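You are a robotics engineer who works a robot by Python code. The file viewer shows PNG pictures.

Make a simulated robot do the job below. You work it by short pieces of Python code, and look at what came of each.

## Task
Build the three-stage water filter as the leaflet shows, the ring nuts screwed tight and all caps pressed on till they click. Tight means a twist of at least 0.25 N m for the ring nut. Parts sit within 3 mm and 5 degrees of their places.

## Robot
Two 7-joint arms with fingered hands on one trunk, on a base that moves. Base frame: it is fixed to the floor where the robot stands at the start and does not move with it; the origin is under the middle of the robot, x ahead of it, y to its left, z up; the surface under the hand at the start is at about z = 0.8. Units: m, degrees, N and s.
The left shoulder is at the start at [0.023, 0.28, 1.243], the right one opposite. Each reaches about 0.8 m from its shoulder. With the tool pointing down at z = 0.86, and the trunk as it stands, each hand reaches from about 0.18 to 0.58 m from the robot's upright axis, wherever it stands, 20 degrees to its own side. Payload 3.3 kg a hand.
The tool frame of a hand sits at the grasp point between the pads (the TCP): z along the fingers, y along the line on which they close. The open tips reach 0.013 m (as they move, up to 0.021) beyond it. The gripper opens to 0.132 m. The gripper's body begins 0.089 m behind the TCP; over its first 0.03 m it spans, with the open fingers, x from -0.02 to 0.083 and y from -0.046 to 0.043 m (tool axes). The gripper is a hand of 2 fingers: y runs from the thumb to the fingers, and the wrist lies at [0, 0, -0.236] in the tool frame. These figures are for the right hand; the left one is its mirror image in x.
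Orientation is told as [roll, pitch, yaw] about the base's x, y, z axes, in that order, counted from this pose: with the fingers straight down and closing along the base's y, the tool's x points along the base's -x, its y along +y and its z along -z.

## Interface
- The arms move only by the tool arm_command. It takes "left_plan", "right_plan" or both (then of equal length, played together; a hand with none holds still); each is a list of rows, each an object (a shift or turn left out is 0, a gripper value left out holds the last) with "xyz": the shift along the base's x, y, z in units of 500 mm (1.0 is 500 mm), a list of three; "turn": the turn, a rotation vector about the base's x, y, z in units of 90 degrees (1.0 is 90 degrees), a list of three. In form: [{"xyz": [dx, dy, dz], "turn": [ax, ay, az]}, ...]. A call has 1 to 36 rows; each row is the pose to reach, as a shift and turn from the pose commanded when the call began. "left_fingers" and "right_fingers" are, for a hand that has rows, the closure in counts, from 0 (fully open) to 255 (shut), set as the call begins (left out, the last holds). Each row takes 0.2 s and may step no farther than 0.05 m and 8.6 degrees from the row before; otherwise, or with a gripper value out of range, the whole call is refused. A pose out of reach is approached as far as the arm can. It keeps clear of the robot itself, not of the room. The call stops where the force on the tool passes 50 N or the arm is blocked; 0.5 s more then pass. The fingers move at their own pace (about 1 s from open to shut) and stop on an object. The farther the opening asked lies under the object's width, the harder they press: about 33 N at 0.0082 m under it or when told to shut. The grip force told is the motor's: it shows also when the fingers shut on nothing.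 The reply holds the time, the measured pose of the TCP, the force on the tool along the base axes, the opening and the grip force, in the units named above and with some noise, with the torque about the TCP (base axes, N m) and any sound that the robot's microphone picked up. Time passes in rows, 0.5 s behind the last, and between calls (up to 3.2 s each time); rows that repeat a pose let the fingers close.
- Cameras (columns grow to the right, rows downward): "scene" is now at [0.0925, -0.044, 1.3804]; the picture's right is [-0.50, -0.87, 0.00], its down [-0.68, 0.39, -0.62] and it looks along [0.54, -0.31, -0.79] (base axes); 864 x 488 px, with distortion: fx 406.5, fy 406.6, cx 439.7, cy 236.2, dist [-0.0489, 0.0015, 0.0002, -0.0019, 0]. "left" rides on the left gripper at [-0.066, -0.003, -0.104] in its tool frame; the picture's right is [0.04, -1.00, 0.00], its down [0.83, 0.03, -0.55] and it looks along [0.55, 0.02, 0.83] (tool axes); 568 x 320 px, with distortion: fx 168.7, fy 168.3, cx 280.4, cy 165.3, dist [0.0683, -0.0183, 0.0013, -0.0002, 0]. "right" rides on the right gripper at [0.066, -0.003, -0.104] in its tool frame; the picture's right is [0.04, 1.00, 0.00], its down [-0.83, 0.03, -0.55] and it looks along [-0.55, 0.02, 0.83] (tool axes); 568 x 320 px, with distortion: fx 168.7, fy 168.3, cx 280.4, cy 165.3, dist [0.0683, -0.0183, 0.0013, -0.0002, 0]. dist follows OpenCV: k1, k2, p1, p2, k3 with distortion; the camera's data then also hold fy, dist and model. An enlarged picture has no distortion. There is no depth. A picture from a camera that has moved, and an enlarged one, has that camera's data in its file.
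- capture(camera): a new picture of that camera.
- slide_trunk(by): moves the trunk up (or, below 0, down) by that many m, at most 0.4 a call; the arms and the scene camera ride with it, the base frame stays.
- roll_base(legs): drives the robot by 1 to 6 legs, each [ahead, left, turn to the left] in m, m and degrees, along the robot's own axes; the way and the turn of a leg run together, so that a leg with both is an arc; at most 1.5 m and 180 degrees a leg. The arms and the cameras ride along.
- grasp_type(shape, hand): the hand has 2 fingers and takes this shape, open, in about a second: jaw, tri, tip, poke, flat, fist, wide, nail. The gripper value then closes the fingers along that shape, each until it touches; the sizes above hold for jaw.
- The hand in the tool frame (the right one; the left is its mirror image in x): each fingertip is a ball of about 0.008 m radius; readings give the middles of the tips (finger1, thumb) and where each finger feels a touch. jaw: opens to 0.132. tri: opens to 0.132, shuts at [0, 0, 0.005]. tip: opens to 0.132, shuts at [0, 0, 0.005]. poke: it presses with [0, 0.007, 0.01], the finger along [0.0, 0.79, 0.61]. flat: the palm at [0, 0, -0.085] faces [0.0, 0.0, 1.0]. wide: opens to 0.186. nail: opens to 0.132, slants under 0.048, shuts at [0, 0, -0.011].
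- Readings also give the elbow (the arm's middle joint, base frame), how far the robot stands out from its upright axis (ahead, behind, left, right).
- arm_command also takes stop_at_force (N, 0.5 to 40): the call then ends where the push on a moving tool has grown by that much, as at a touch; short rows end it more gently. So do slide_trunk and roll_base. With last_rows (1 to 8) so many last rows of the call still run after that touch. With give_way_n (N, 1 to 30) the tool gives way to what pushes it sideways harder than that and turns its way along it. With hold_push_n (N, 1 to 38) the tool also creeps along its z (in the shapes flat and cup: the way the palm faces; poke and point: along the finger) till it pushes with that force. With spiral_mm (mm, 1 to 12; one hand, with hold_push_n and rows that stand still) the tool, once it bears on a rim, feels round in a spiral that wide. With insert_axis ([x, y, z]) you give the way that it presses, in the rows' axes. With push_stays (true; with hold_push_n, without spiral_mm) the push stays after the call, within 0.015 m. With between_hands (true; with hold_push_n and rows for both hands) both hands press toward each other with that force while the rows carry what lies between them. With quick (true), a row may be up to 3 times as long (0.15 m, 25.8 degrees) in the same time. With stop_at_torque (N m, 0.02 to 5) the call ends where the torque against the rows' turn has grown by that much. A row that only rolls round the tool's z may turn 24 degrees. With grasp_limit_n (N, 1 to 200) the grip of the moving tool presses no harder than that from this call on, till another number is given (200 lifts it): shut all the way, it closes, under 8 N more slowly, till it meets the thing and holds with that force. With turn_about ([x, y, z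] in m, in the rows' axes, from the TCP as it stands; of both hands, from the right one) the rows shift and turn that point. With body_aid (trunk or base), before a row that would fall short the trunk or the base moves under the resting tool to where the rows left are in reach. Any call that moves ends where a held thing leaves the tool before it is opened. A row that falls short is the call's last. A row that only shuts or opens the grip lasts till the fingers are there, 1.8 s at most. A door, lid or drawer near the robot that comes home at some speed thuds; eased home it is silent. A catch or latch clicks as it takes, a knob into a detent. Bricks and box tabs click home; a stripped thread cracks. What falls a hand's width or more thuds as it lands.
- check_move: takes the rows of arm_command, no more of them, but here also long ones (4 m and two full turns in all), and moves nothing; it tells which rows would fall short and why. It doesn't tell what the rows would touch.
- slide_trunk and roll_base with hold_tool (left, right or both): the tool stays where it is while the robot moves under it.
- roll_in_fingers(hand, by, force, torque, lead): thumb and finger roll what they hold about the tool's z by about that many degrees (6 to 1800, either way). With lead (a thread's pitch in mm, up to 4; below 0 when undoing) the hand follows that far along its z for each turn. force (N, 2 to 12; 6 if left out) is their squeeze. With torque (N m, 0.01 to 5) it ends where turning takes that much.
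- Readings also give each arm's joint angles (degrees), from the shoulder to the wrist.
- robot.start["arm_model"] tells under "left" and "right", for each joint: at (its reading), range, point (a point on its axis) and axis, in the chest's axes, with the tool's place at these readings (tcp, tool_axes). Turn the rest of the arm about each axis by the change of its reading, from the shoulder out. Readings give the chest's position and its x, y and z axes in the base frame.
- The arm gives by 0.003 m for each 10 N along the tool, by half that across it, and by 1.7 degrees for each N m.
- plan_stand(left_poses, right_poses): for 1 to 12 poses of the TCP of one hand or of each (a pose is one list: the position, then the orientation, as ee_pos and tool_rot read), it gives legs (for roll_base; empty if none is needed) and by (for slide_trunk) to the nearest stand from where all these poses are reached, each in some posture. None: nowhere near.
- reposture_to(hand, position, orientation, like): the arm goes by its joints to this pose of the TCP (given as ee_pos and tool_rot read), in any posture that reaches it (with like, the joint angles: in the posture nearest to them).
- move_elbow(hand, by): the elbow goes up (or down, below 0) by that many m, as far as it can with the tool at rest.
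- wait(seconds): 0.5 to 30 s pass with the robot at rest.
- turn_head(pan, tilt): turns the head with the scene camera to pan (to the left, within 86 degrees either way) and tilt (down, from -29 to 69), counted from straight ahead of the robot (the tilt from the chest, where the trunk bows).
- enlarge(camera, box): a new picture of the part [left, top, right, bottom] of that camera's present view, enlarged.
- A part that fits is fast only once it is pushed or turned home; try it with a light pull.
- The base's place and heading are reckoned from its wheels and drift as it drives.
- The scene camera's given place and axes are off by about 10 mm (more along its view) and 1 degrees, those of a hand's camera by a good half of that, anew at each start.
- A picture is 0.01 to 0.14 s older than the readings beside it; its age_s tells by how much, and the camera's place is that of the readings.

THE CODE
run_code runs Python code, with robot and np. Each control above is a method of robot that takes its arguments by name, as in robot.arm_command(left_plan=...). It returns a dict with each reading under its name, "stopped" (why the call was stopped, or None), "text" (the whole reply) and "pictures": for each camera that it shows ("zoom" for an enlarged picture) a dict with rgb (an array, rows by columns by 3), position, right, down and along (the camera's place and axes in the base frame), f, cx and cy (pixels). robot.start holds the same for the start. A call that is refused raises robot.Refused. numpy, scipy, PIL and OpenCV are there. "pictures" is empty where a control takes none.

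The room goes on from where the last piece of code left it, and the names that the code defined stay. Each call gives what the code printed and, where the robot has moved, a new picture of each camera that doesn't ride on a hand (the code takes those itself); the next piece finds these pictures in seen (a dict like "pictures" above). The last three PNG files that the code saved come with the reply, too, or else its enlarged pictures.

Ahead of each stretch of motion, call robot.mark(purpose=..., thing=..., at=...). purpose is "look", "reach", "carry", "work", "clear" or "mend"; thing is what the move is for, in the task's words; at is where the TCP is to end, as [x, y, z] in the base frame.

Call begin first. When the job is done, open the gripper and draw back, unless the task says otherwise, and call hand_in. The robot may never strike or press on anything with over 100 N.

Request:
begin()

```text
The code runs in /workdir/runs/start0.
time: 0.0
left_ee_pos: [0.2823, 0.0247, 1.1394]
left_tool_rot: [0.1, 0.1, 0.1]
left_wrist_force: [-0.4, -0.3, 0.2]
left_wrist_torque: [0.01, 0.02, 0.0]
left_finger_gap: 0.1318
left_finger_force: 0.0
left_shape: jaw
left_fingertips: [[-0.0003, 0.0735, 0.0043], [0.0005, -0.0758, 0.0052]]
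left_joint angles: [135.4, -3.0, -93.5, 98.0, -76.0, 42.9, -74.9]
left_elbow: [0.2319, 0.2385, 1.443]
right_ee_pos: [0.327, -0.247, 1.1414]
right_tool_rot: [0.1, 0.1, 0.0]
right_wrist_force: [0.8, 0.5, 0.7]
right_wrist_torque: [-0.01, 0.02, 0.01]
right_finger_gap: 0.1321
right_finger_force: 0.1
right_shape: jaw
right_fingertips: [[0.0005, 0.0732, 0.0048], [-0.0005, -0.0742, 0.0049]]
right_joint angles: [-40.2, 146.4, 72.0, 114.8, -83.3, 40.6, 77.1]
right_elbow: [0.1999, -0.4197, 1.4333]
trunk travel left (down, up): [-0.524, 0.236]
robot x, y, heading: [-0.0043, 0.001, -0.1]
stands out: [0.374, 0.28, 0.333, 0.487]
chest position: [0.0069, -0.0005, 1.2426]
chest axes: [[0.9998, 0.0, -0.0179], [0.0, 1.0, 0.0012], [0.0179, -0.0012, 0.9998]]
head pan, tilt: [-29.9, 51.6]
at 0 s; pictures: scene
```

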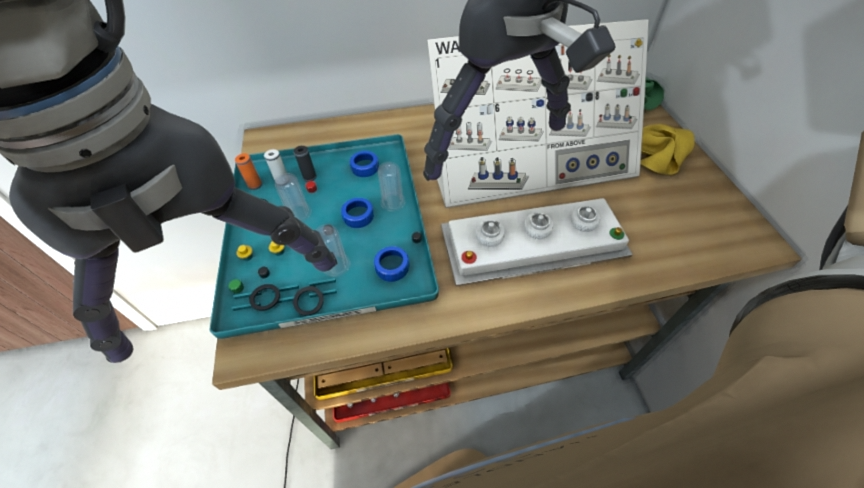

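```python
print(robot.start.keys())
print(robot.start['text'] if 'text' in robot.start else '')
for k,v in robot.start['pictures']['scene'].items():
    if k!='rgb': print(k,v)
print(robot.start['arm_model'])
a=robot.enlarge(camera='scene',box=[420,10,660,220])
b=robot.enlarge(camera='scene',box=[200,120,450,345])
c=robot.enlarge(camera='scene',box=[430,180,650,300])
print(a['text'])
```

```text
dict_keys(['stopped', 'text', 'time', 'left_ee_pos', 'left_tool_rot', 'left_wrist_force', 'left_wrist_torque', 'left_finger_gap', 'left_finger_force', 'left_shape', 'left_fingertips', 'left_joint angles', 'left_elbow', 'right_ee_pos', 'right_tool_rot', 'right_wrist_force', 'right_wrist_torque', 'right_finger_gap', 'right_finger_force', 'right_shape', 'right_fingertips', 'right_joint angles', 'right_elbow', 'trunk travel left (down, up)', 'robot x, y, heading', 'stands out', 'chest position', 'chest axes', 'head pan, tilt', 'pictures', 'arm_model'])
time: 0.0
left_ee_pos: [0.2823, 0.0247, 1.1394]
left_tool_rot: [0.1, 0.1, 0.1]
left_wrist_force: [-0.4, -0.3, 0.2]
left_wrist_torque: [0.01, 0.02, 0.0]
left_finger_gap: 0.1318
left_finger_force: 0.0
left_shape: jaw
left_fingertips: [[-0.0003, 0.0735, 0.0043], [0.0005, -0.0758, 0.0052]]
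left_joint angles: [135.4, -3.0, -93.5, 98.0, -76.0, 42.9, -74.9]
left_elbow: [0.2319, 0.2385, 1.443]
right_ee_pos: [0.327, -0.247, 1.1414]
right_tool_rot: [0.1, 0.1, 0.0]
right_wrist_force: [0.8, 0.5, 0.7]
right_wrist_torque: [-0.01, 0.02, 0.01]
right_finger_gap: 0.1321
right_finger_force: 0.1
right_shape: jaw
right_fingertips: [[0.0005, 0.0732, 0.0048], [-0.0005, -0.0742, 0.0049]]
right_joint angles: [-40.2, 146.4, 72.0, 114.8, -83.3, 40.6, 77.1]
right_elbow: [0.1999, -0.4197, 1.4333]
trunk travel left (down, up): [-0.524, 0.236]
robot x, y, heading: [-0.0043, 0.001, -0.1]
stands out: [0.374, 0.28, 0.333, 0.487]
chest position: [0.0069, -0.0005, 1.2426]
chest axes: [[0.9998, 0.0, -0.0179], [0.0, 1.0, 0.0012], [0.0179, -0.0012, 0.9998]]
head pan, tilt: [-29.9, 51.6]
position [ 0.0925 -0.044   1.3804]
right [-4.988e-01 -8.667e-01  5.000e-04]
down [-0.681   0.3915 -0.6189]
along [ 0.5362 -0.309  -0.7855]
f 406.5
cx 439.7
cy 236.2
fy 406.6
dist [-0.0489  0.0015  0.0002 -0.0019  0.    ]
model radial
age_s 0.019
{'left': {'at': [135.39, -2.95, -93.54, 98.0, -76.04, 42.94, -74.95], 'range': [[-66.0, 170.0], [-23.0, 147.0], [-147.0, 147.0], [2.0, 144.0], [-84.0, 84.0], [-115.0, 115.0], [-172.0, 172.0]], 'point': [[0.0161, 0.2157, 0.0007], [0.0161, 0.2817, 0.0006], [0.0771, 0.2773, 0.0629], [0.2199, 0.2387, 0.206], [0.2218, 0.0393, 0.1906], [0.2694, 0.0267, 0.1397], [0.2705, 0.0267, 0.0847]], 'axis': [[0.0, -1.0, 0.0012], [-0.7141, 0.0009, 0.7001], [-0.6992, 0.0507, -0.7132], [0.7149, 0.0607, -0.6966], [-0.6935, 0.189, -0.6953], [0.2593, 0.9658, 0.0039], [-0.0197, 0.0012, 0.9998]], 'slides': [False, False, False, False, False, False, False], 'tcp': [0.274, 0.0265, -0.0966], 'tool_axes': [[-0.9998, -0.0004, -0.0197], [-0.0004, 1.0, -0.0012], [0.0197, -0.0012, -0.9998]]}, 'right':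 {'at': [-40.18, 146.45, 72.02, 114.78, -83.32, 40.61, 77.13], 'range': [[-66.0, 170.0], [-23.0, 147.0], [-147.0, 147.0], [2.0, 144.0], [-84.0, 84.0], [-115.0, 115.0], [-172.0, 172.0]], 'point': [[0.0161, -0.2127, 0.0012], [0.0161, -0.2787, 0.0012], [0.0628, -0.3269, 0.0571], [0.1883, -0.417, 0.1931], [0.2677, -0.2334, 0.1955], [0.3137, -0.2437, 0.1426], [0.3147, -0.2438, 0.0876]], 'axis': [[0.0, -1.0, 0.0012], [-0.7661, 0.0008, 0.6428], [0.5357, -0.552, 0.6391], [-0.619, 0.2582, 0.7418], [0.7271, -0.1688, 0.6655], [0.2231, 0.9748, 0.0036], [0.0197, -0.0009, -0.9998]], 'slides': [False, False, False, False, False, False, False], 'tcp': [0.3183, -0.2439, -0.0937], 'tool_axes': [[-0.9998, 0.0004, -0.0197], [0.0004, 1.0, -0.0009], [0.0197, -0.0009, -0.9998]]}}
2.23 times; it has an f, cx and cy of its own
at 0 s; pictures: 002_zoom.png, 003_zoom.png, 004_zoom.png
```

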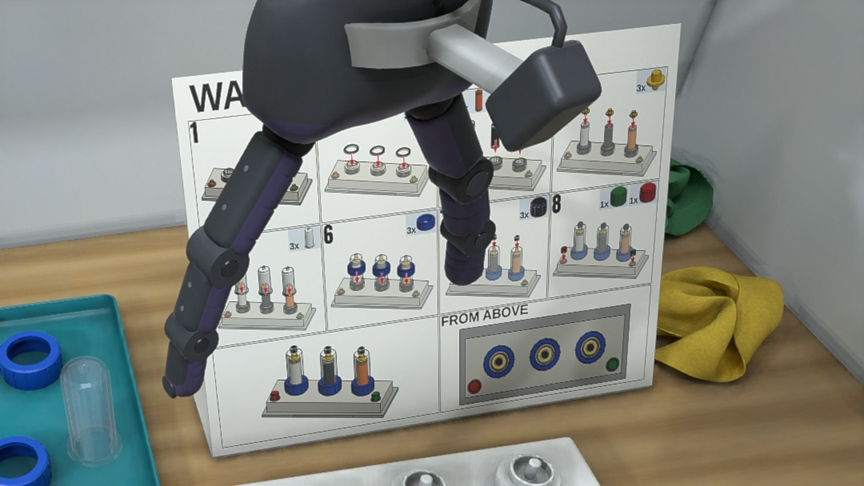

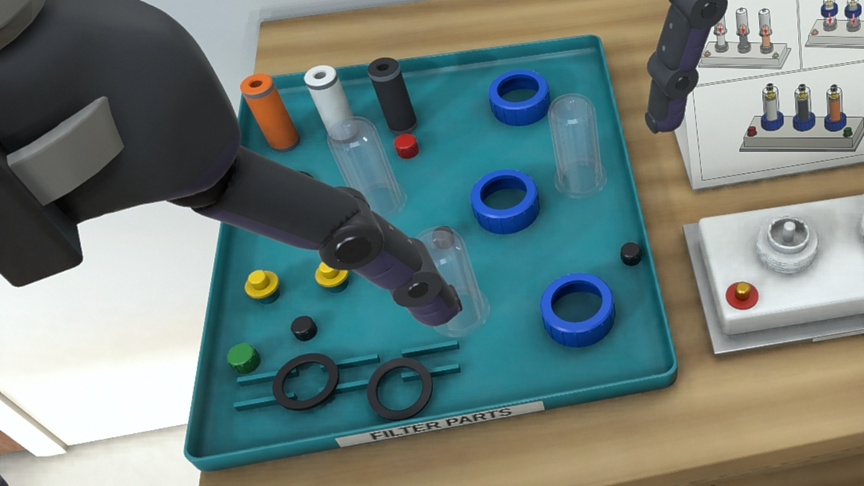

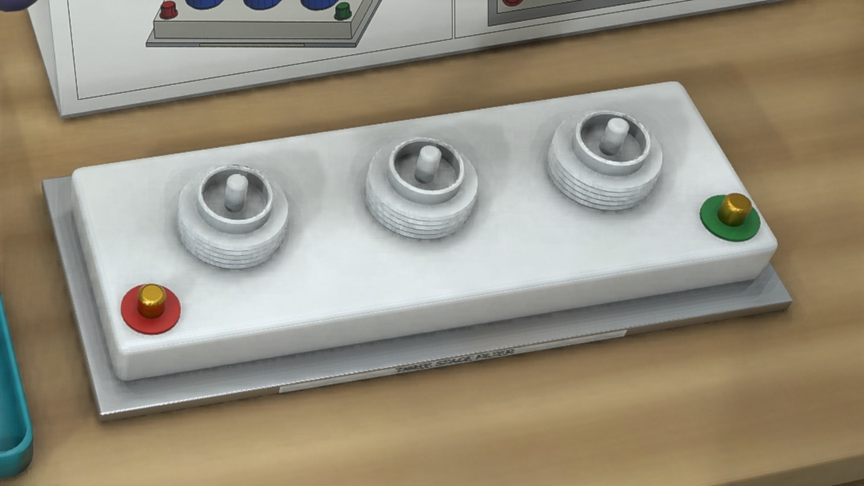

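```python
from PIL import Image
import cv2, os
def save(p,name,scale=1):
    im=Image.fromarray(p['rgb'])
    if scale!=1: im=im.resize((int(im.width*scale),int(im.height*scale)),Image.LANCZOS)
    im.save(name)
L=robot.capture(camera='left'); R=robot.capture(camera='right')
print(L['text']); print(L['pictures'].keys())
save(L['pictures']['left'],'l.png',2); save(R['pictures']['right'],'r.png',2)
for k,v in R['pictures']['right'].items():
    if k!='rgb': print(k,v)
for k,v in a['pictures']['zoom'].items():
    if k!='rgb': print(k,v)
print(os.getcwd(), os.listdir('.'))
```

```text
taken
dict_keys(['left'])
position [ 0.2608 -0.2496  1.2452]
right [-0.0401  0.9992  0.0015]
down [0.8329 0.0327 0.5524]
along [ 0.5519  0.0234 -0.8336]
f 168.7
cx 280.4
cy 165.3
fy 168.3
dist [ 0.0683 -0.0183  0.0013 -0.0002  0.    ]
model radial
age_s 0.028
position [ 0.0925 -0.044   1.3804]
right [-4.988e-01 -8.667e-01  5.000e-04]
down [-0.681   0.3915 -0.6189]
along [ 0.5362 -0.309  -0.7855]
f 908.0
cx 198.9
cy 522.5
age_s 0.019
/workdir/runs/start0 ['now.json', '.link', 'r.png', '.new', '.mark', '.shown', 'l.png', 'printed.txt', 'pics']
at 0 s; pictures: l.png, r.png
```

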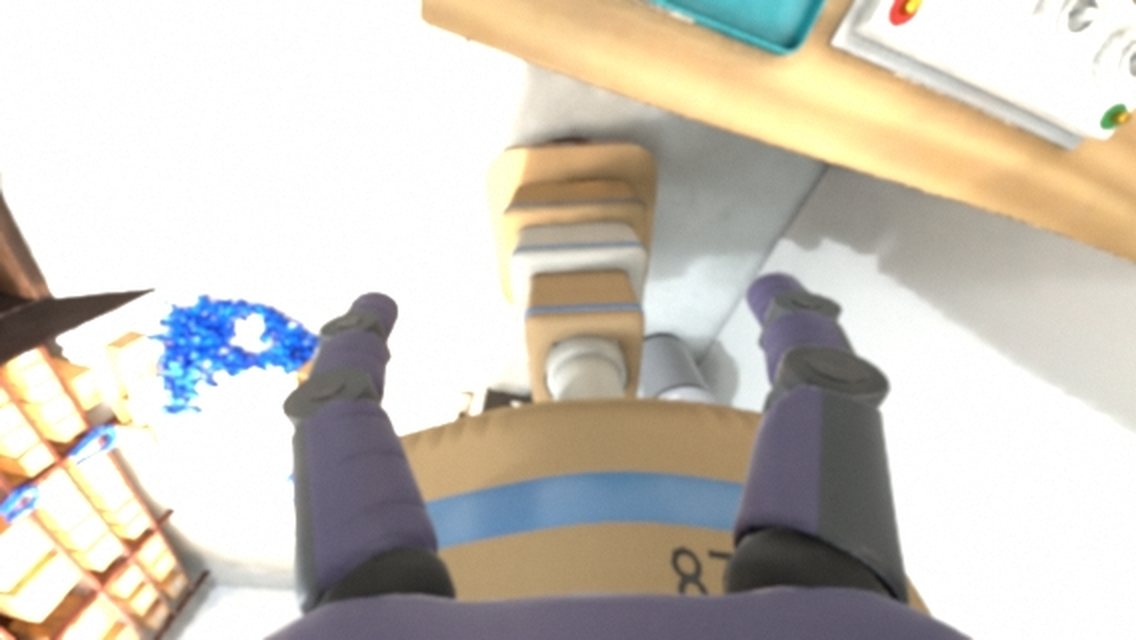

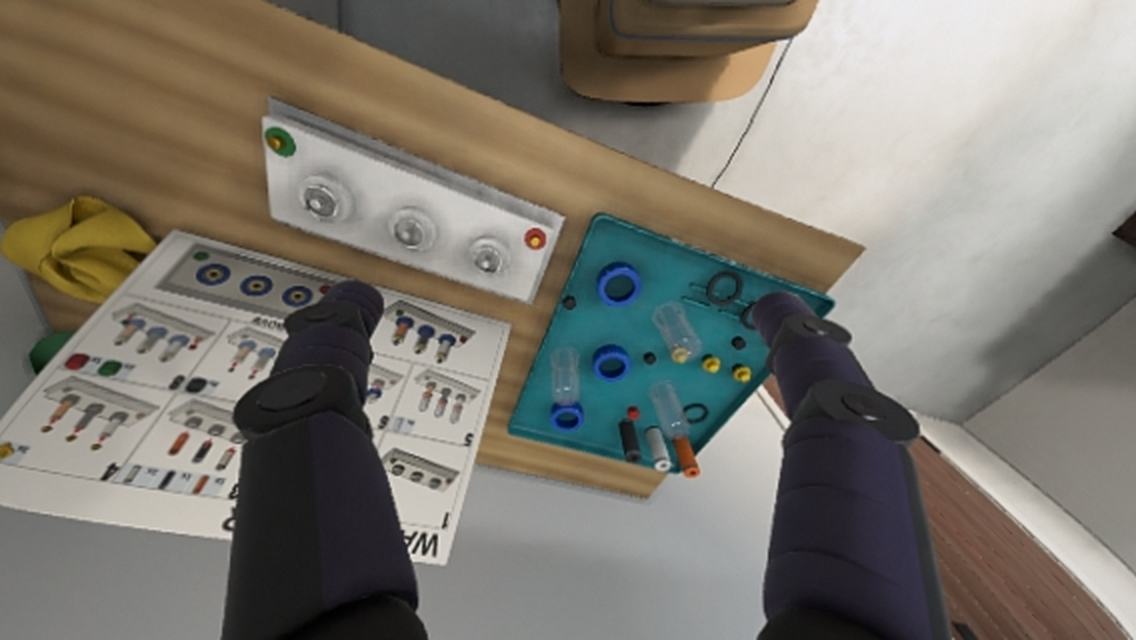

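```python
def zoom(cam,box,name=None,rot=False):
    z=robot.enlarge(camera=cam,box=box)['pictures']['zoom']
    if name:
        im=Image.fromarray(z['rgb'])
        if rot: im=im.rotate(180)
        im.save(name)
    return z
z1=zoom('right',[0,150,140,290],'z1.png',True)
z2=zoom('right',[150,135,270,290],'z2.png',True)
z3=zoom('right',[250,95,420,250],'z3.png',True)
print(z1['rgb'].shape)
```

```text
(319, 568, 3)
at 0 s; pictures: z1.png, z2.png, z3.png
```

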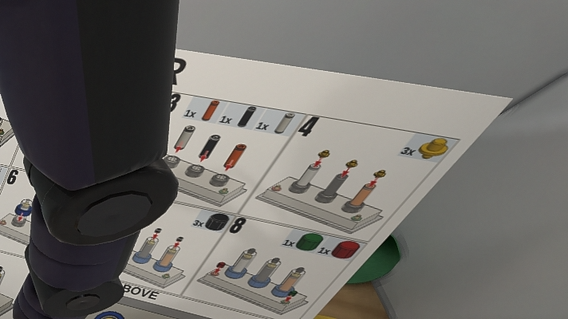

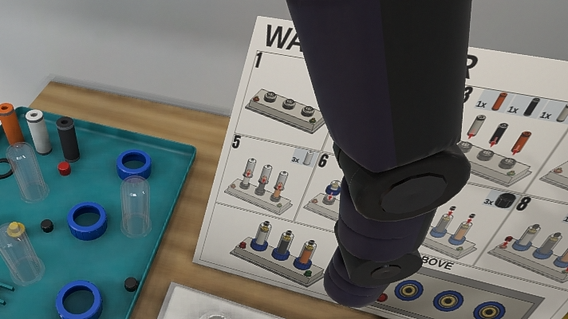

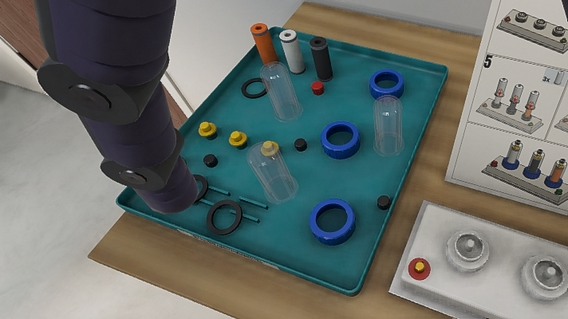

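```python
z4=zoom('scene',[490,50,570,100],'z4.png')
z5=zoom('scene',[560,30,650,140],'z5.png')
z6=zoom('scene',[440,100,560,200],'z6.png')
```

```text
at 0 s; pictures: z4.png, z5.png, z6.png
```

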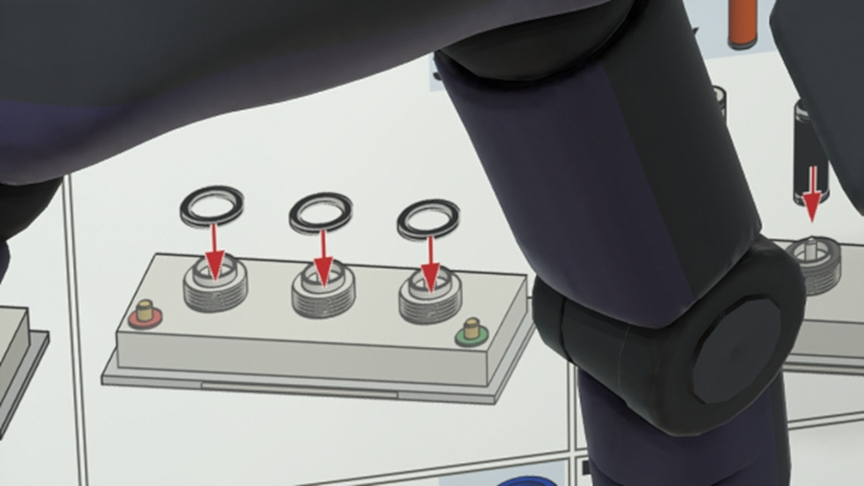

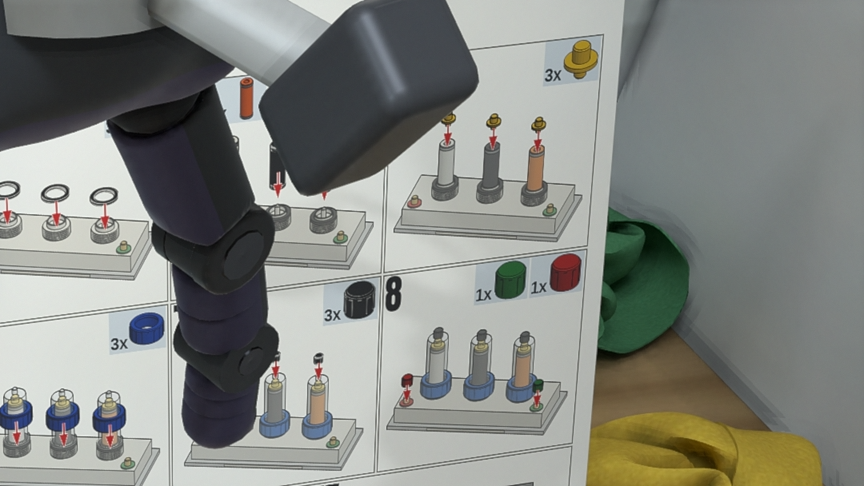

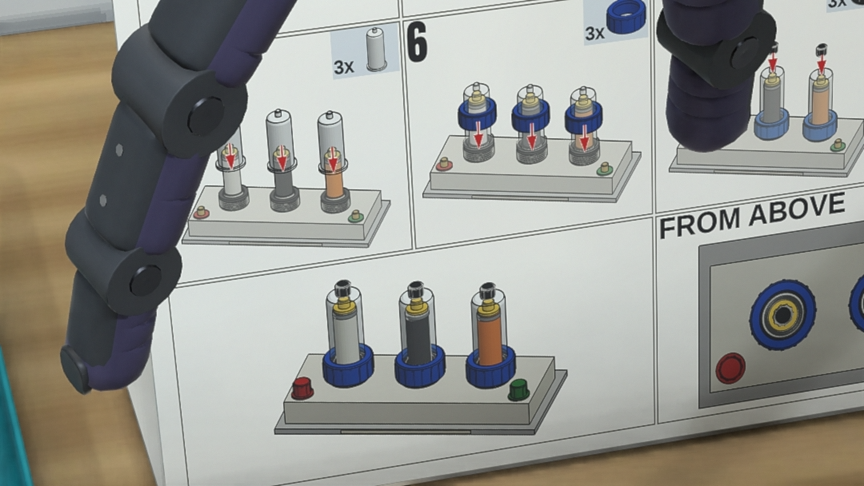

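```python
import pickle
def camK(p):
    return np.array([[p['f'],0,p['cx']],[0,p.get('fy',p['f']),p['cy']],[0,0,1.]])
def camR(p): # rows: right, down, along
    return np.array([p['right'],p['down'],p['along']],float)
def ray(p,uv):
    d=np.array(p['dist'],float) if 'dist' in p and p['dist'] is not None else None
    x=cv2.undistortPoints(np.array([[uv]],float),camK(p),d)[0,0]
    v=camR(p).T@np.array([x[0],x[1],1.]); return np.array(p['position'],float),v/np.linalg.norm(v)
def onz(p,uv,z):
    o,v=ray(p,uv); return o+v*(z-o[2])/v[2]
def proj(p,X):
    X=np.atleast_2d(np.array(X,float)); Xc=(X-np.array(p['position']))@camR(p).T
    d=np.array(p['dist'],float) if 'dist' in p and p['dist'] is not None else None
    return cv2.projectPoints(Xc,np.zeros(3),np.zeros(3),camK(p),d)[0][:,0]
def tri(obs):
    A=np.zeros((3,3));b=np.zeros(3);rs=[]
    for p,uv in obs:
        o,v=ray(p,uv);M=np.eye(3)-np.outer(v,v);A+=M;b+=M@o;rs.append((o,M))
    X=np.linalg.solve(A,b)
    return X,[np.linalg.norm(M@(X-o)) for o,M in rs]
np.set_printoptions(precision=4,suppress=True,linewidth=160)
S0=robot.start['pictures']['scene']; R0=R['pictures']['right']
zt=b['pictures']['zoom']; zm=c['pictures']['zoom']
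z3f=lambda u,v:(567-u,318-v)
for n,u1,u2 in [('redcap',(406,141),(318,85)),('nut far',(519,90),(387,80)),('nut mid',(505,194),(340,136)),('nut near',(577,301),(332,216)),('bcap',(631,250),(383,200)),('orange',(257,84),(259,28)),('white',(321,75),(288,35)),('black',(384,68),(319,43)),('plug1',(260,277),(206,125)),('ring2',(400,387),(225,215))]:
    print(n,*tri([(zt,u1),(z3,z3f(*u2))]))
for n,u1,u2 in [('red nipple',(152,293),(419,265)),('pin1',(237,180),(470,240)),('pin2',(429,152),(551,271))]:
    print(n,*tri([(zm,u1),(z3,z3f(*u2))]))
for uv in [(215,385),(800,262),(243,127),(212,330),(438,297),(402,137)]:
    print(uv,onz(S0,uv,0.8))
```

```text
redcap [ 0.6971 -0.1086  0.8376] [np.float64(0.0026989327181746064), np.float64(0.002698932718174566)]
nut far [ 0.7075 -0.2226  0.8413] [np.float64(0.003978293635433106), np.float64(0.0039782936354332355)]
nut mid [ 0.588  -0.1592  0.842 ] [np.float64(0.0014484231411384938), np.float64(0.00144842314113866)]
nut near [ 0.4593 -0.1644  0.8399] [np.float64(0.0006003042616467623), np.float64(0.0006003042616466797)]
bcap [ 0.492  -0.2276  0.8272] [np.float64(0.0007791023382211745), np.float64(0.0007791023382214427)]
orange [ 0.7554 -0.0153  0.9008] [np.float64(0.003043869415593539), np.float64(0.0030438694155935017)]
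white [ 0.7406 -0.065   0.9001] [np.float64(0.0027828860912436962), np.float64(0.0027828860912435813)]
black [ 0.7298 -0.115   0.8946] [np.float64(0.0027760550036345366), np.float64(0.0027760550036344043)]
plug1 [0.5931 0.0382 0.8518] [np.float64(0.00143396182945093), np.float64(0.0014339618294510622)]
ring2 [ 0.4594 -0.023   0.8324] [np.float64(0.0002032565786135062), np.float64(0.0002032565786133659)]
red nipple [ 0.3946 -0.2733  0.8592] [np.float64(0.0010486629867181596), np.float64(0.0010486629867182808)]
pin1 [ 0.421  -0.331   0.8704] [np.float64(3.986070793172048e-05), np.float64(3.9860707931774875e-05)]
pin2 [ 0.3908 -0.4133  0.8706] [np.float64(0.0027225244063222467), np.float64(0.002722524406322278)]
(215, 385) [0.4138 0.1416 0.8   ]
(800, 262) [ 0.1117 -0.809   0.8   ]
(243, 127) [ 1.0009 -0.0356  0.8   ]
(212, 330) [0.5041 0.1278 0.8   ]
(438, 297) [ 0.3809 -0.2071  0.8   ]
(402, 137) [ 0.7783 -0.3408  0.8   ]
at 0 s; pictures: none, as the robot has not moved
```

```python
L0=L['pictures']['left']
zz=zoom('right',[230,0,440,120],'z1.png',True)
zz2=zoom('scene',[200,280,720,488],'z2.png')
zz3=zoom('left',[200,0,420,220],'z3.png')
for zf in [0.0,0.1,0.2,0.3]:
    print(zf,[onz(R0,uv,zf) for uv in [(290,48),(325,51),(370,48),(388,20)]])
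print([onz(S0,uv,0) for uv in [(335,447),(625,378)]])
print(robot.plan_stand(right_poses=[[0.755,-0.015,0.88,0,0,-18],[0.33,-0.55,0.86,0,0,-18],[0.7075,-0.2226,0.83,0,0,-18],[0.46,-0.02,0.83,0,0,-18]]))
print(robot.plan_stand(left_poses=[[0.755,-0.015,0.88,0,0,-18],[0.36,-0.5,0.88,0,0,-18]]))
print(robot.plan_stand(right_poses=[[0.755,-0.015,0.88,0,0,-18]]))
```

```text
0.0 [array([ 0.2437, -0.1912,  0.    ]), array([0.2512, 0.0193, 0.    ]), array([0.2309, 0.2808, 0.    ]), array([0.1071, 0.3344, 0.    ])]
0.1 [array([ 0.2451, -0.1959,  0.1   ]), array([ 0.252 , -0.0023,  0.1   ]), array([0.2333, 0.2382, 0.1   ]), array([0.1195, 0.2875, 0.1   ])]
0.2 [array([ 0.2465, -0.2006,  0.2   ]), array([ 0.2527, -0.0239,  0.2   ]), array([0.2357, 0.1956, 0.2   ]), array([0.1318, 0.2406, 0.2   ])]
0.3 [array([ 0.2478, -0.2053,  0.3   ]), array([ 0.2535, -0.0455,  0.3   ]), array([0.2381, 0.153 , 0.3   ]), array([0.1441, 0.1937, 0.3   ])]
[array([0.4747, 0.1091, 0.    ]), array([ 0.1783, -0.8309,  0.    ])]
{'stopped': None, 'text': 'legs: [[0.075, 0.0, 0.0], [0.0, 0.0, 60.0]]\nby: 0.0', 'legs': [[0.075, 0.0, 0.0], [0.0, 0.0, 60.0]], 'by': 0.0, 'pictures': {}}
{'stopped': None, 'text': 'legs: [[0.075, -0.225, 0.0], [0.0, 0.0, -60.0]]\nby: 0.0', 'legs': [[0.075, -0.225, 0.0], [0.0, 0.0, -60.0]], 'by': 0.0, 'pictures': {}}
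{'stopped': None, 'text': 'legs: [[0.15, 0.15, 0.0], [0.0, 0.0, 30.0]]\nby: -0.1', 'legs': [[0.15, 0.15, 0.0], [0.0, 0.0, 30.0]], 'by': -0.1, 'pictures': {}}
at 0 s; pictures: scene, z1.png, z2.png, z3.png
```

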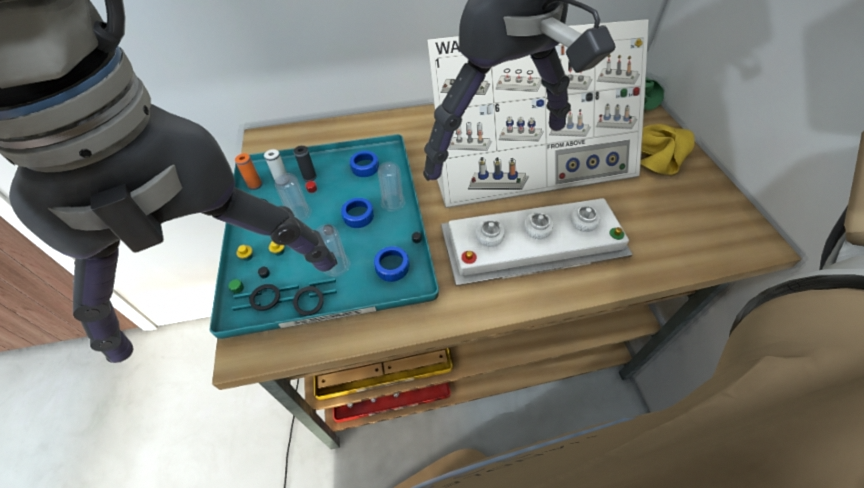

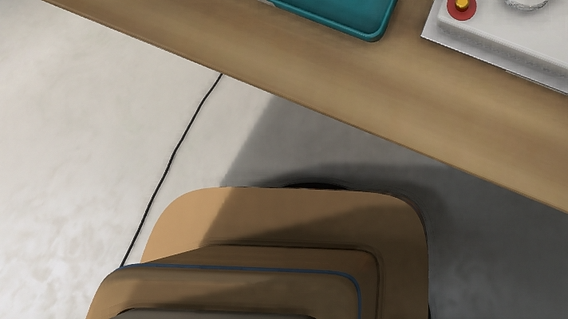

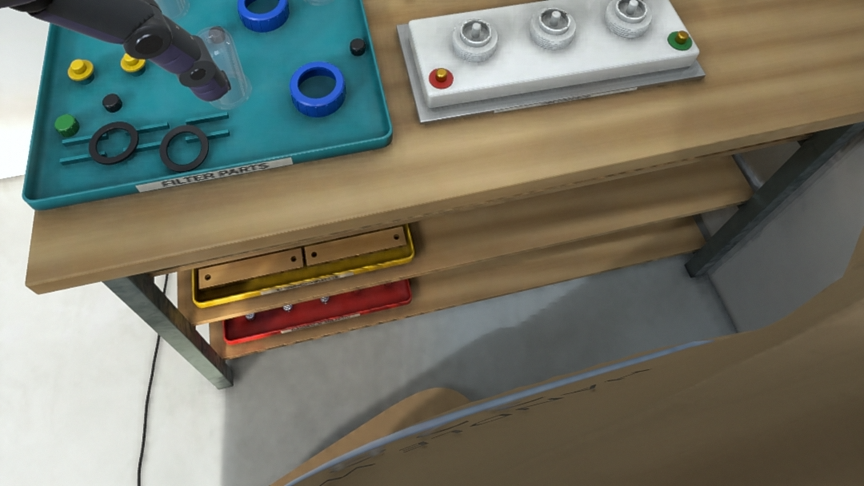

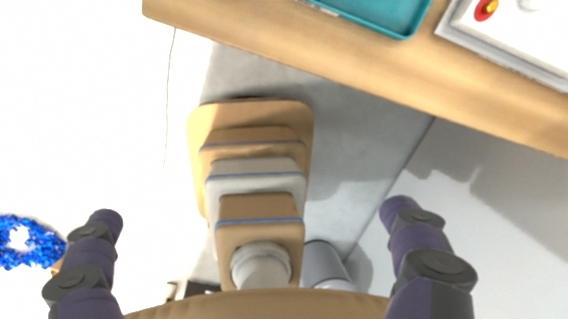

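```python
z4=zoom('scene',[215,265,345,325],'z1.png')
z5=zoom('right',[320,165,385,245],'z2.png',True)
z6=zoom('scene',[400,100,480,190],'z3.png')
for uv in [(400,487),(480,450),(600,430),(680,400),(715,370),(735,325),(780,285),(860,270)]:
    print(uv,onz(S0,uv,0.87))
```

```text
(400, 487) [ 0.1609 -0.0341  0.87  ]
(480, 450) [ 0.1485 -0.1299  0.87  ]
(600, 430) [ 0.0942 -0.2639  0.87  ]
(680, 400) [ 0.068  -0.3747  0.87  ]
(715, 370) [ 0.0697 -0.4456  0.87  ]
(735, 325) [ 0.0967 -0.5255  0.87  ]
(780, 285) [ 0.1015 -0.6463  0.87  ]
(860, 270) [ 0.0469 -0.7928  0.87  ]
at 0 s; pictures: z1.png, z2.png, z3.png
```

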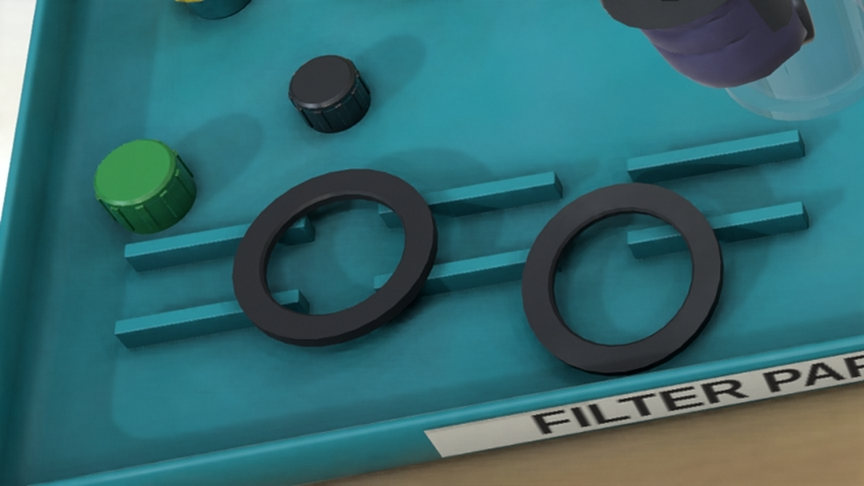

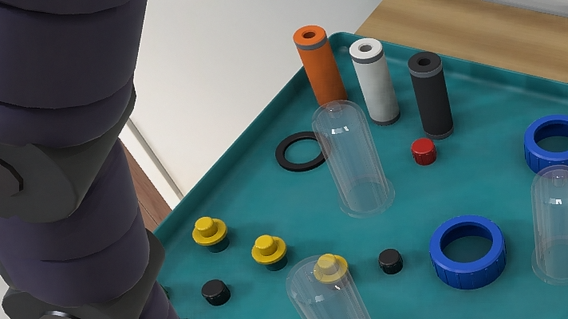

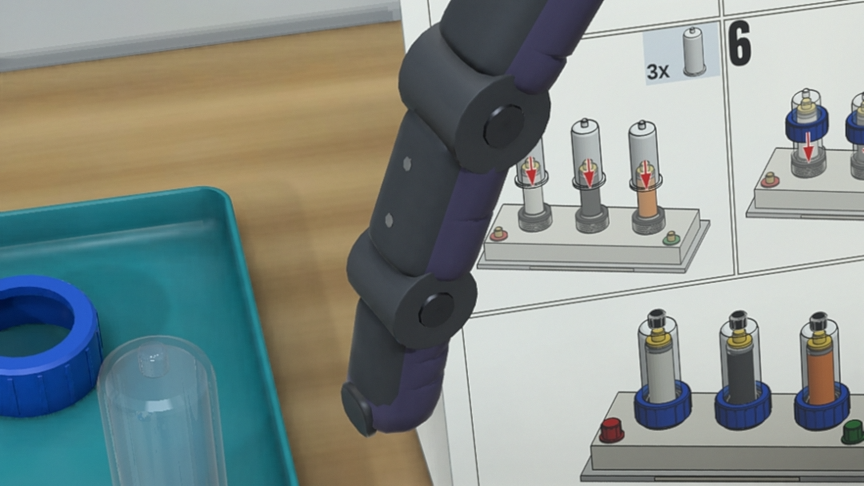

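```python
from scipy.spatial.transform import Rotation as Rot
from scipy.optimize import least_squares
AM=robot.start['arm_model']
R00=np.diag([-1.,1,-1])
def rpy2R(rpy): return Rot.from_euler('xyz',rpy,degrees=True).as_matrix()@R00
def R2rpy(Rm): return Rot.from_matrix(Rm@R00.T).as_euler('xyz',degrees=True)
def fk(q,hand='right',pts=False):
    m=AM[hand]; Rm=np.eye(3); t=np.zeros(3); P=[]
    for i in range(7):
        p=np.array(m['point'][i]); a=np.array(m['axis'][i]); a=a/np.linalg.norm(a)
        P.append(Rm@p+t)
        Ri=Rot.from_rotvec(a*np.radians(q[i]-m['at'][i])).as_matrix()
        t=Rm@(p-Ri@p)+t; Rm=Rm@Ri
    X=Rm@np.array(m['tcp'])+t; Ra=Rm@np.array(m['tool_axes']).T
    return (X,Ra,np.array(P)) if pts else (X,Ra)
def ik(X,Rt,q0,hand='right',w=2e-4):
    rg=np.array(AM[hand]['range'])
    q0=np.clip(q0,rg[:,0]+1,rg[:,1]-1)
    def f(q):
        x,r=fk(q,hand); return np.r_[(x-X)*10,Rot.from_matrix(r@Rt.T).as_rotvec()*2,w*(q-q0)]
    s=least_squares(f,q0,bounds=(rg[:,0],rg[:,1]),x_scale=30)
    x,r=fk(s.x,hand); return s.x,np.linalg.norm(x-X),np.degrees(Rot.from_matrix(r@Rt.T).magnitude())
st=robot.start
Cp=np.array(st['chest position']);Ca=np.array(st['chest axes']).T
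x,r=fk(st['right_joint angles']);print(Cp+Ca@x,R2rpy(Ca@r))
print('far ring',onz(z5,(567-302,318-152),0.822),'ring1',onz(z4,(336,253),0.83),'ring2',onz(z4,(623,277),0.825))
print('green',onz(z4,(138,170),0.835))
print('bowl far',onz(z5,(567-367,318-197),0.82),'bowl r',onz(zt,(580,180),0.82),'bowl near',onz(zt,(461,316),0.82))
print('pin3',onz(zm,(617,124),0.87),'green nipple',onz(zm,(735,201),0.859))
print(robot.check_move(right_plan=[{'xyz':[0.2,0,-0.56]}])['text'])
print(robot.check_move(right_plan=[{'xyz':[0.2,0,-0.56]},{'xyz':[0.4,0,-0.56]},{'xyz':[0.45,0,-0.56]},{'xyz':[0.5,0,-0.56]}])['text'])
```

```text
[ 0.3234 -0.2444  1.1427] [ 0.0442 -0.08   -0.0105]
far ring [0.7064 0.0055 0.822 ] ring1 [0.4999 0.0345 0.83  ] ring2 [ 0.463  -0.0223  0.825 ]
green [0.5427 0.069  0.835 ]
bowl far [ 0.6568 -0.0622  0.82  ] bowl r [ 0.5887 -0.228   0.82  ] bowl near [ 0.5044 -0.0843  0.82  ]
pin3 [ 0.3649 -0.4933  0.87  ] green nipple [ 0.3122 -0.516   0.859 ]
right hand would fall short: row 1 (row 1: joint 1, 2 at its end (1 is at the shoulder); short by 0.144 m and 0.0 degrees; another posture of the arm reaches the last pose; with body_aid the robot looks for a place from which the rows are in reach)
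right fingertips at the last pose, as now bent (base frame): [[0.426, -0.172, 0.857], [0.426, -0.32, 0.857]]
right hand would fall short: row 1, 2, 3, 4 (row 1: joint 1, 2 at its end (1 is at the shoulder); short by 0.144 m and 0.0 degrees; the last pose is in reach with the trunk moved by -0.05 m; with body_aid the robot looks for a place from which the rows are in reach)
right fingertips at the last pose, as now bent (base frame): [[0.576, -0.172, 0.857], [0.576, -0.32, 0.857]]
at 0 s; pictures: scene
```

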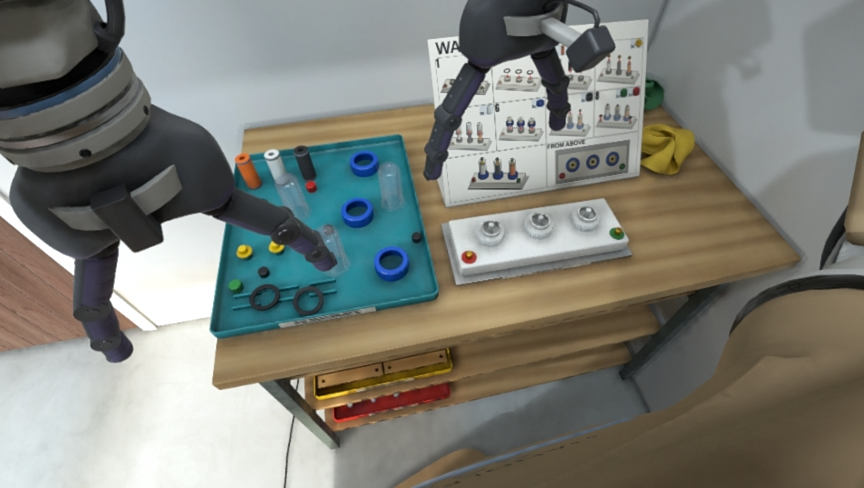

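```python
pts={'ring1':(0.50,0.0345,0.83),'ring2':(0.463,-0.022,0.825),'ring3':(0.706,0.0055,0.825),'orange':(0.755,-0.015,0.885),'white':(0.74,-0.065,0.885),'black':(0.73,-0.115,0.885),
'nutfar':(0.7075,-0.2226,0.835),'nutnear':(0.459,-0.164,0.835),'green':(0.543,0.069,0.83),'red':(0.697,-0.109,0.83),'bowlfar':(0.657,-0.062,0.89),'plug1':(0.593,0.038,0.85),
'pin1':(0.421,-0.331,0.865),'pin3':(0.365,-0.493,0.865),'pin3hi':(0.365,-0.493,1.03),'pin1hi':(0.421,-0.331,1.03),'gn':(0.312,-0.516,0.86),'rn':(0.395,-0.273,0.86)}
def toChest(X,Rt,stand,dz):
    bx,by,h=stand; Rh=Rot.from_euler('z',h,degrees=True).as_matrix()
    Xr=Rh.T@(np.array(X)-[bx,by,0]); Rr=Rh.T@Rt
    return Ca.T@(Xr-(Cp+[0,0,dz])),Ca.T@Rr
def survey(stand,dz,yaw=None):
    for k,X in pts.items():
        Xc,Rc=toChest(X,rpy2R([0,0,yaw if yaw is not None else 0]),stand,dz)
        q,e,ea=ik(Xc,Rc,np.array([70,40,-60,60,0,60,0.]))
        _,_,P=fk(q,pts=True)
        print(k.ljust(8),np.round(q).astype(int),round(e,4),round(ea,1),'elbow',np.round(P[3],2))
nvec=np.array([0.953,-0.303]);tvec=np.array([0.303,0.953])
for nc,tc,h,dz in [(0.095,0.2,0,-0.1),(0.095,0.2,0,0)]:
    bxy=nc*nvec+tc*tvec;print(bxy,h,dz)
    survey((bxy[0],bxy[1],h),dz)
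```

```text
[0.1511 0.1618] 0 -0.1
ring1    [ 100   13 -104  104  -76    6   90] 0.0 0.0 elbow [ 0.3  -0.32  0.04]
ring2    [  99   25 -104  120  -77    1   94] 0.0 0.0 elbow [ 0.29 -0.38  0.04]
ring3    [  96  -12 -147   27  -55   51   55] 0.0075 3.2 elbow [ 0.3  -0.2   0.01]
orange   [ 102   -8 -147   27  -54   52   52] 0.0209 9.0 elbow [ 0.3  -0.22  0.04]
white    [ 102   -4 -147   28  -58   53   45] 0.0144 6.4 elbow [ 0.3  -0.24  0.04]
black    [ 102    1 -147   28  -61   53   38] 0.011 4.9 elbow [ 0.31 -0.27  0.04]
nutfar   [  96   12 -147   25  -60   50   26] 0.0072 3.2 elbow [ 0.31 -0.32  0.01]
nutnear  [  98   55 -100  125  -84    1   70] 0.0 0.0 elbow [ 0.21 -0.5   0.02]
green    [  99    5 -105   85  -77    9   80] 0.0 0.0 elbow [ 0.31 -0.27  0.04]
red      [  96    0 -147   28  -60   51   39] 0.0008 0.3 elbow [ 0.31 -0.26  0.01]
bowlfar  [ 106    8 -118   49  -80   28   40] 0.0 0.0 elbow [ 0.3  -0.29  0.07]
plug1    [ 101    5 -106   71  -78   14   66] 0.0 0.0 elbow [ 0.3  -0.28  0.05]
pin1     [-19 126  -9 119 -47  16  38] 0.0 0.0 elbow [ 0.1  -0.52  0.15]
pin3     [  69   70 -143    2   84  108  104] 0.0331 11.2 elbow [ 0.12 -0.55 -0.06]
pin3hi   [-40 147 -92  67  84  48  78] 0.006 2.4 elbow [ 0.16 -0.46  0.18]
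pin1hi   [  0 147 -13 113 -50  46  34] 0.0 0.0 elbow [ 0.04 -0.44  0.24]
gn       [  56   77 -133    2   84  105   96] 0.0327 11.0 elbow [ 0.08 -0.56 -0.06]
rn       [-20 129  -6 133 -44   8  52] 0.0 0.0 elbow [ 0.1  -0.51  0.16]
[0.1511 0.1618] 0 0
ring1    [  84   12 -107   93  -72   -8   81] 0.0 0.0 elbow [ 0.3  -0.31 -0.04]
ring2    [  83   24 -108  109  -72  -14   84] 0.0 0.0 elbow [ 0.29 -0.37 -0.04]
ring3    [  82  -11 -147   21  -47   42   57] 0.0136 5.3 elbow [ 0.29 -0.21 -0.06]
orange   [  89   -8 -147   21  -47   45   55] 0.0239 9.5 elbow [ 0.3  -0.22 -0.03]
white    [  89   -4 -147   22  -50   47   49] 0.0163 6.7 elbow [ 0.31 -0.24 -0.02]
black    [  90    1 -147   22  -51   48   43] 0.0121 5.0 elbow [ 0.31 -0.27 -0.02]
nutfar   [  83   11 -147   19  -46   47   34] 0.0109 4.4 elbow [ 0.3  -0.32 -0.06]
nutnear  [  79   53 -100  114  -75  -15   60] 0.0 0.0 elbow [ 0.21 -0.49 -0.04]
green    [  84    3 -106   74  -72   -2   72] 0.0 0.0 elbow [ 0.31 -0.26 -0.04]
red      [  83    0 -147   21  -49   45   44] 0.0049 2.0 elbow [ 0.3  -0.26 -0.06]
bowlfar  [  92    7 -115   43  -73   19   39] 0.0 0.0 elbow [ 0.31 -0.29  0.  ]
plug1    [  87    3 -107   62  -73    4   60] 0.0 0.0 elbow [ 0.31 -0.27 -0.02]
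pin1     [ 65  81 -79 108 -78  -8  25] 0.0 0.0 elbow [ 0.08 -0.56 -0.02]
pin3     [  46   69 -147    2   75   76   90] 0.0184 13.9 elbow [ 0.09 -0.54 -0.1 ]
pin3hi   [-63 147 -92  78  84  24  68] 0.004 1.6 elbow [ 0.22 -0.46  0.11]
pin1hi   [ -8 133 -11 119 -49  27  38] 0.0 0.0 elbow [ 0.07 -0.49  0.19]
gn       [  35   73 -147    2   79   66   88] 0.0194 11.3 elbow [ 0.05 -0.55 -0.09]
rn       [ 65  80 -81 123 -78 -13  41] 0.0 0.0 elbow [ 0.09 -0.56 -0.03]
at 0 s; pictures: none, as the robot has not moved
```

```python
def rotm(a,th):
    K=np.array([[0,-a[2],a[1]],[a[2],0,-a[0]],[-a[1],a[0],0]]); return np.eye(3)+np.sin(th)*K+(1-np.cos(th))*K@K
MP={h:(np.array(AM[h]['point']),np.array(AM[h]['axis'])/np.linalg.norm(AM[h]['axis'],axis=1)[:,None],np.array(AM[h]['at']),np.array(AM[h]['tcp']),np.array(AM[h]['tool_axes']).T,np.array(AM[h]['range'])) for h in AM}
def fkJ(q,h='right'):
    P0,A0,at,tcp,Ta,rg=MP[h];Rm=np.eye(3);t=np.zeros(3);P=np.zeros((7,3));A=np.zeros((7,3))
    for i in range(7):
        P[i]=Rm@P0[i]+t;A[i]=Rm@A0[i];Ri=rotm(A0[i],np.radians(q[i]-at[i]));t=Rm@(P0[i]-Ri@P0[i])+t;Rm=Rm@Ri
    X=Rm@tcp+t
    return X,Rm@Ta,np.vstack([np.cross(A,X-P).T,A.T]),P
def ik2(X,Rt,q0,h='right',it=80,center=0.15):
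    rg=MP[h][5];q=np.array(q0,float);mid=rg.mean(1);half=(rg[:,1]-rg[:,0])/2
    for k in range(it):
        x,r,J,P=fkJ(q,h);e=np.r_[X-x,0.3*Rot.from_matrix(Rt@r.T).as_rotvec()];J=J.copy();J[3:]*=0.3
        Ji=J.T@np.linalg.inv(J@J.T+1e-4*np.eye(6));dq=Ji@e
        u=(q-mid)/half;g=-u**7; g[6]=0
        if k<it-15: dq+=(np.eye(7)-np.linalg.pinv(J)@J)@g*center*3
        dq=np.degrees(dq);m=np.abs(dq).max()
        if m>12:dq*=12/m
        q=np.clip(q+dq,rg[:,0],rg[:,1])
    x,r,J,P=fkJ(q,h)
    return q,np.linalg.norm(X-x),np.degrees(Rot.from_matrix(Rt@r.T).magnitude()),P
def margin(q,h='right'):
    rg=MP[h][5];return np.minimum(q-rg[:,0],rg[:,1]-q)[:6].min()
rng=np.random.default_rng(0)
def allsol(Xc,Rc,h='right',n=14):
    rg=MP[h][5];out=[]
    for i in range(n):
        q,e,ea,P=ik2(Xc,Rc,rg[:,0]+(rg[:,1]-rg[:,0])*rng.uniform(.1,.9,7),h)
        if e<0.001 and ea<0.3 and not any(np.abs(q-o[0])[:6].max()<15 for o in out): out.append((q,P))
    return sorted(out,key=lambda o:-margin(o[0],h))
bxy=0.095*nvec+0.2*tvec
for dz in [0.0,-0.08]:
  print('dz',dz)
  for k in ['ring2','ring3','nutfar','nutnear','pin1','pin3','pin1hi','pin3hi']:
    Xc,Rc=toChest(pts[k],rpy2R([0,0,-20]),(bxy[0],bxy[1],0),dz)
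    print(k,[(list(np.round(q).astype(int).tolist()),round(margin(q)),np.round(P[3,2],2).item()) for q,P in allsol(Xc,Rc)])
```

```text
dz 0.0
ring2 [([87, 22, -114, 110, -67, -12, 106], 17, -0.02)]
ring3 []
nutfar []
nutnear [([86, 51, -111, 115, -69, -13, 82], 15, -0.02), ([103, -23, 137, 117, 47, -8, 114], 0, 0.04)]
pin1 [([-45, 117, 4, 112, -42, 3, 55], 21, 0.08), ([97, 3, 116, 110, 63, -2, 89], 21, 0.03), ([84, 82, -100, 108, -74, -6, 46], 10, -0.01)]
pin3 [([-24, 107, -23, 84, -42, 20, 23], 40, 0.06), ([98, 37, 116, 79, 61, 11, 82], 23, 0.02), ([59, 92, -79, 77, -70, 5, 6], 14, -0.0), ([-35, 86, 22, 75, -76, 1, 3], 8, -0.02)]
pin1hi [([127, -2, 107, 118, 59, 25, 82], 21, 0.17), ([-7, 126, -5, 118, -60, 25, 56], 21, 0.17)]
pin3hi [([132, 29, 101, 89, 57, 35, 74], 27, 0.16), ([148, 32, 114, 93, 26, 42, 59], 22, 0.19), ([0, 125, -33, 89, -56, 36, 20], 22, 0.16)]
dz -0.08
ring2 [([103, 23, -115, 120, -66, 0, 115], 18, 0.05)]
ring3 [([70, -9, -3, 21, -26, -90, -35], 14, -0.07)]
nutfar [([71, 7, 1, 21, 33, -92, -110], 19, -0.06), ([71, 14, 6, 21, -33, -91, -52], 19, -0.06)]
nutnear [([106, 52, -118, 124, -72, -1, 90], 12, 0.05), ([-56, 139, 33, 126, -49, 3, 93], 8, 0.11), ([120, -23, 139, 126, 46, 3, 108], 0, 0.12)]
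pin1 [([-22, 119, -3, 117, -54, 11, 56], 27, 0.12), ([120, 5, 120, 118, 49, 12, 81], 26, 0.13)]
pin3 [([-6, 115, -34, 89, -49, 26, 22], 32, 0.11), ([119, 34, 110, 88, 54, 24, 74], 30, 0.1), ([138, 40, 123, 93, 22, 32, 58], 24, 0.14)]
pin1hi [([139, -5, 102, 114, 61, 40, 86], 18, 0.22), ([0, 134, -2, 113, -67, 39, 51], 13, 0.2)]
pin3hi [([143, 26, 96, 84, 60, 48, 79], 24, 0.2), ([-1, 134, -31, 83, -62, 48, 14], 13, 0.19)]
at 0 s; pictures: none, as the robot has not moved
```

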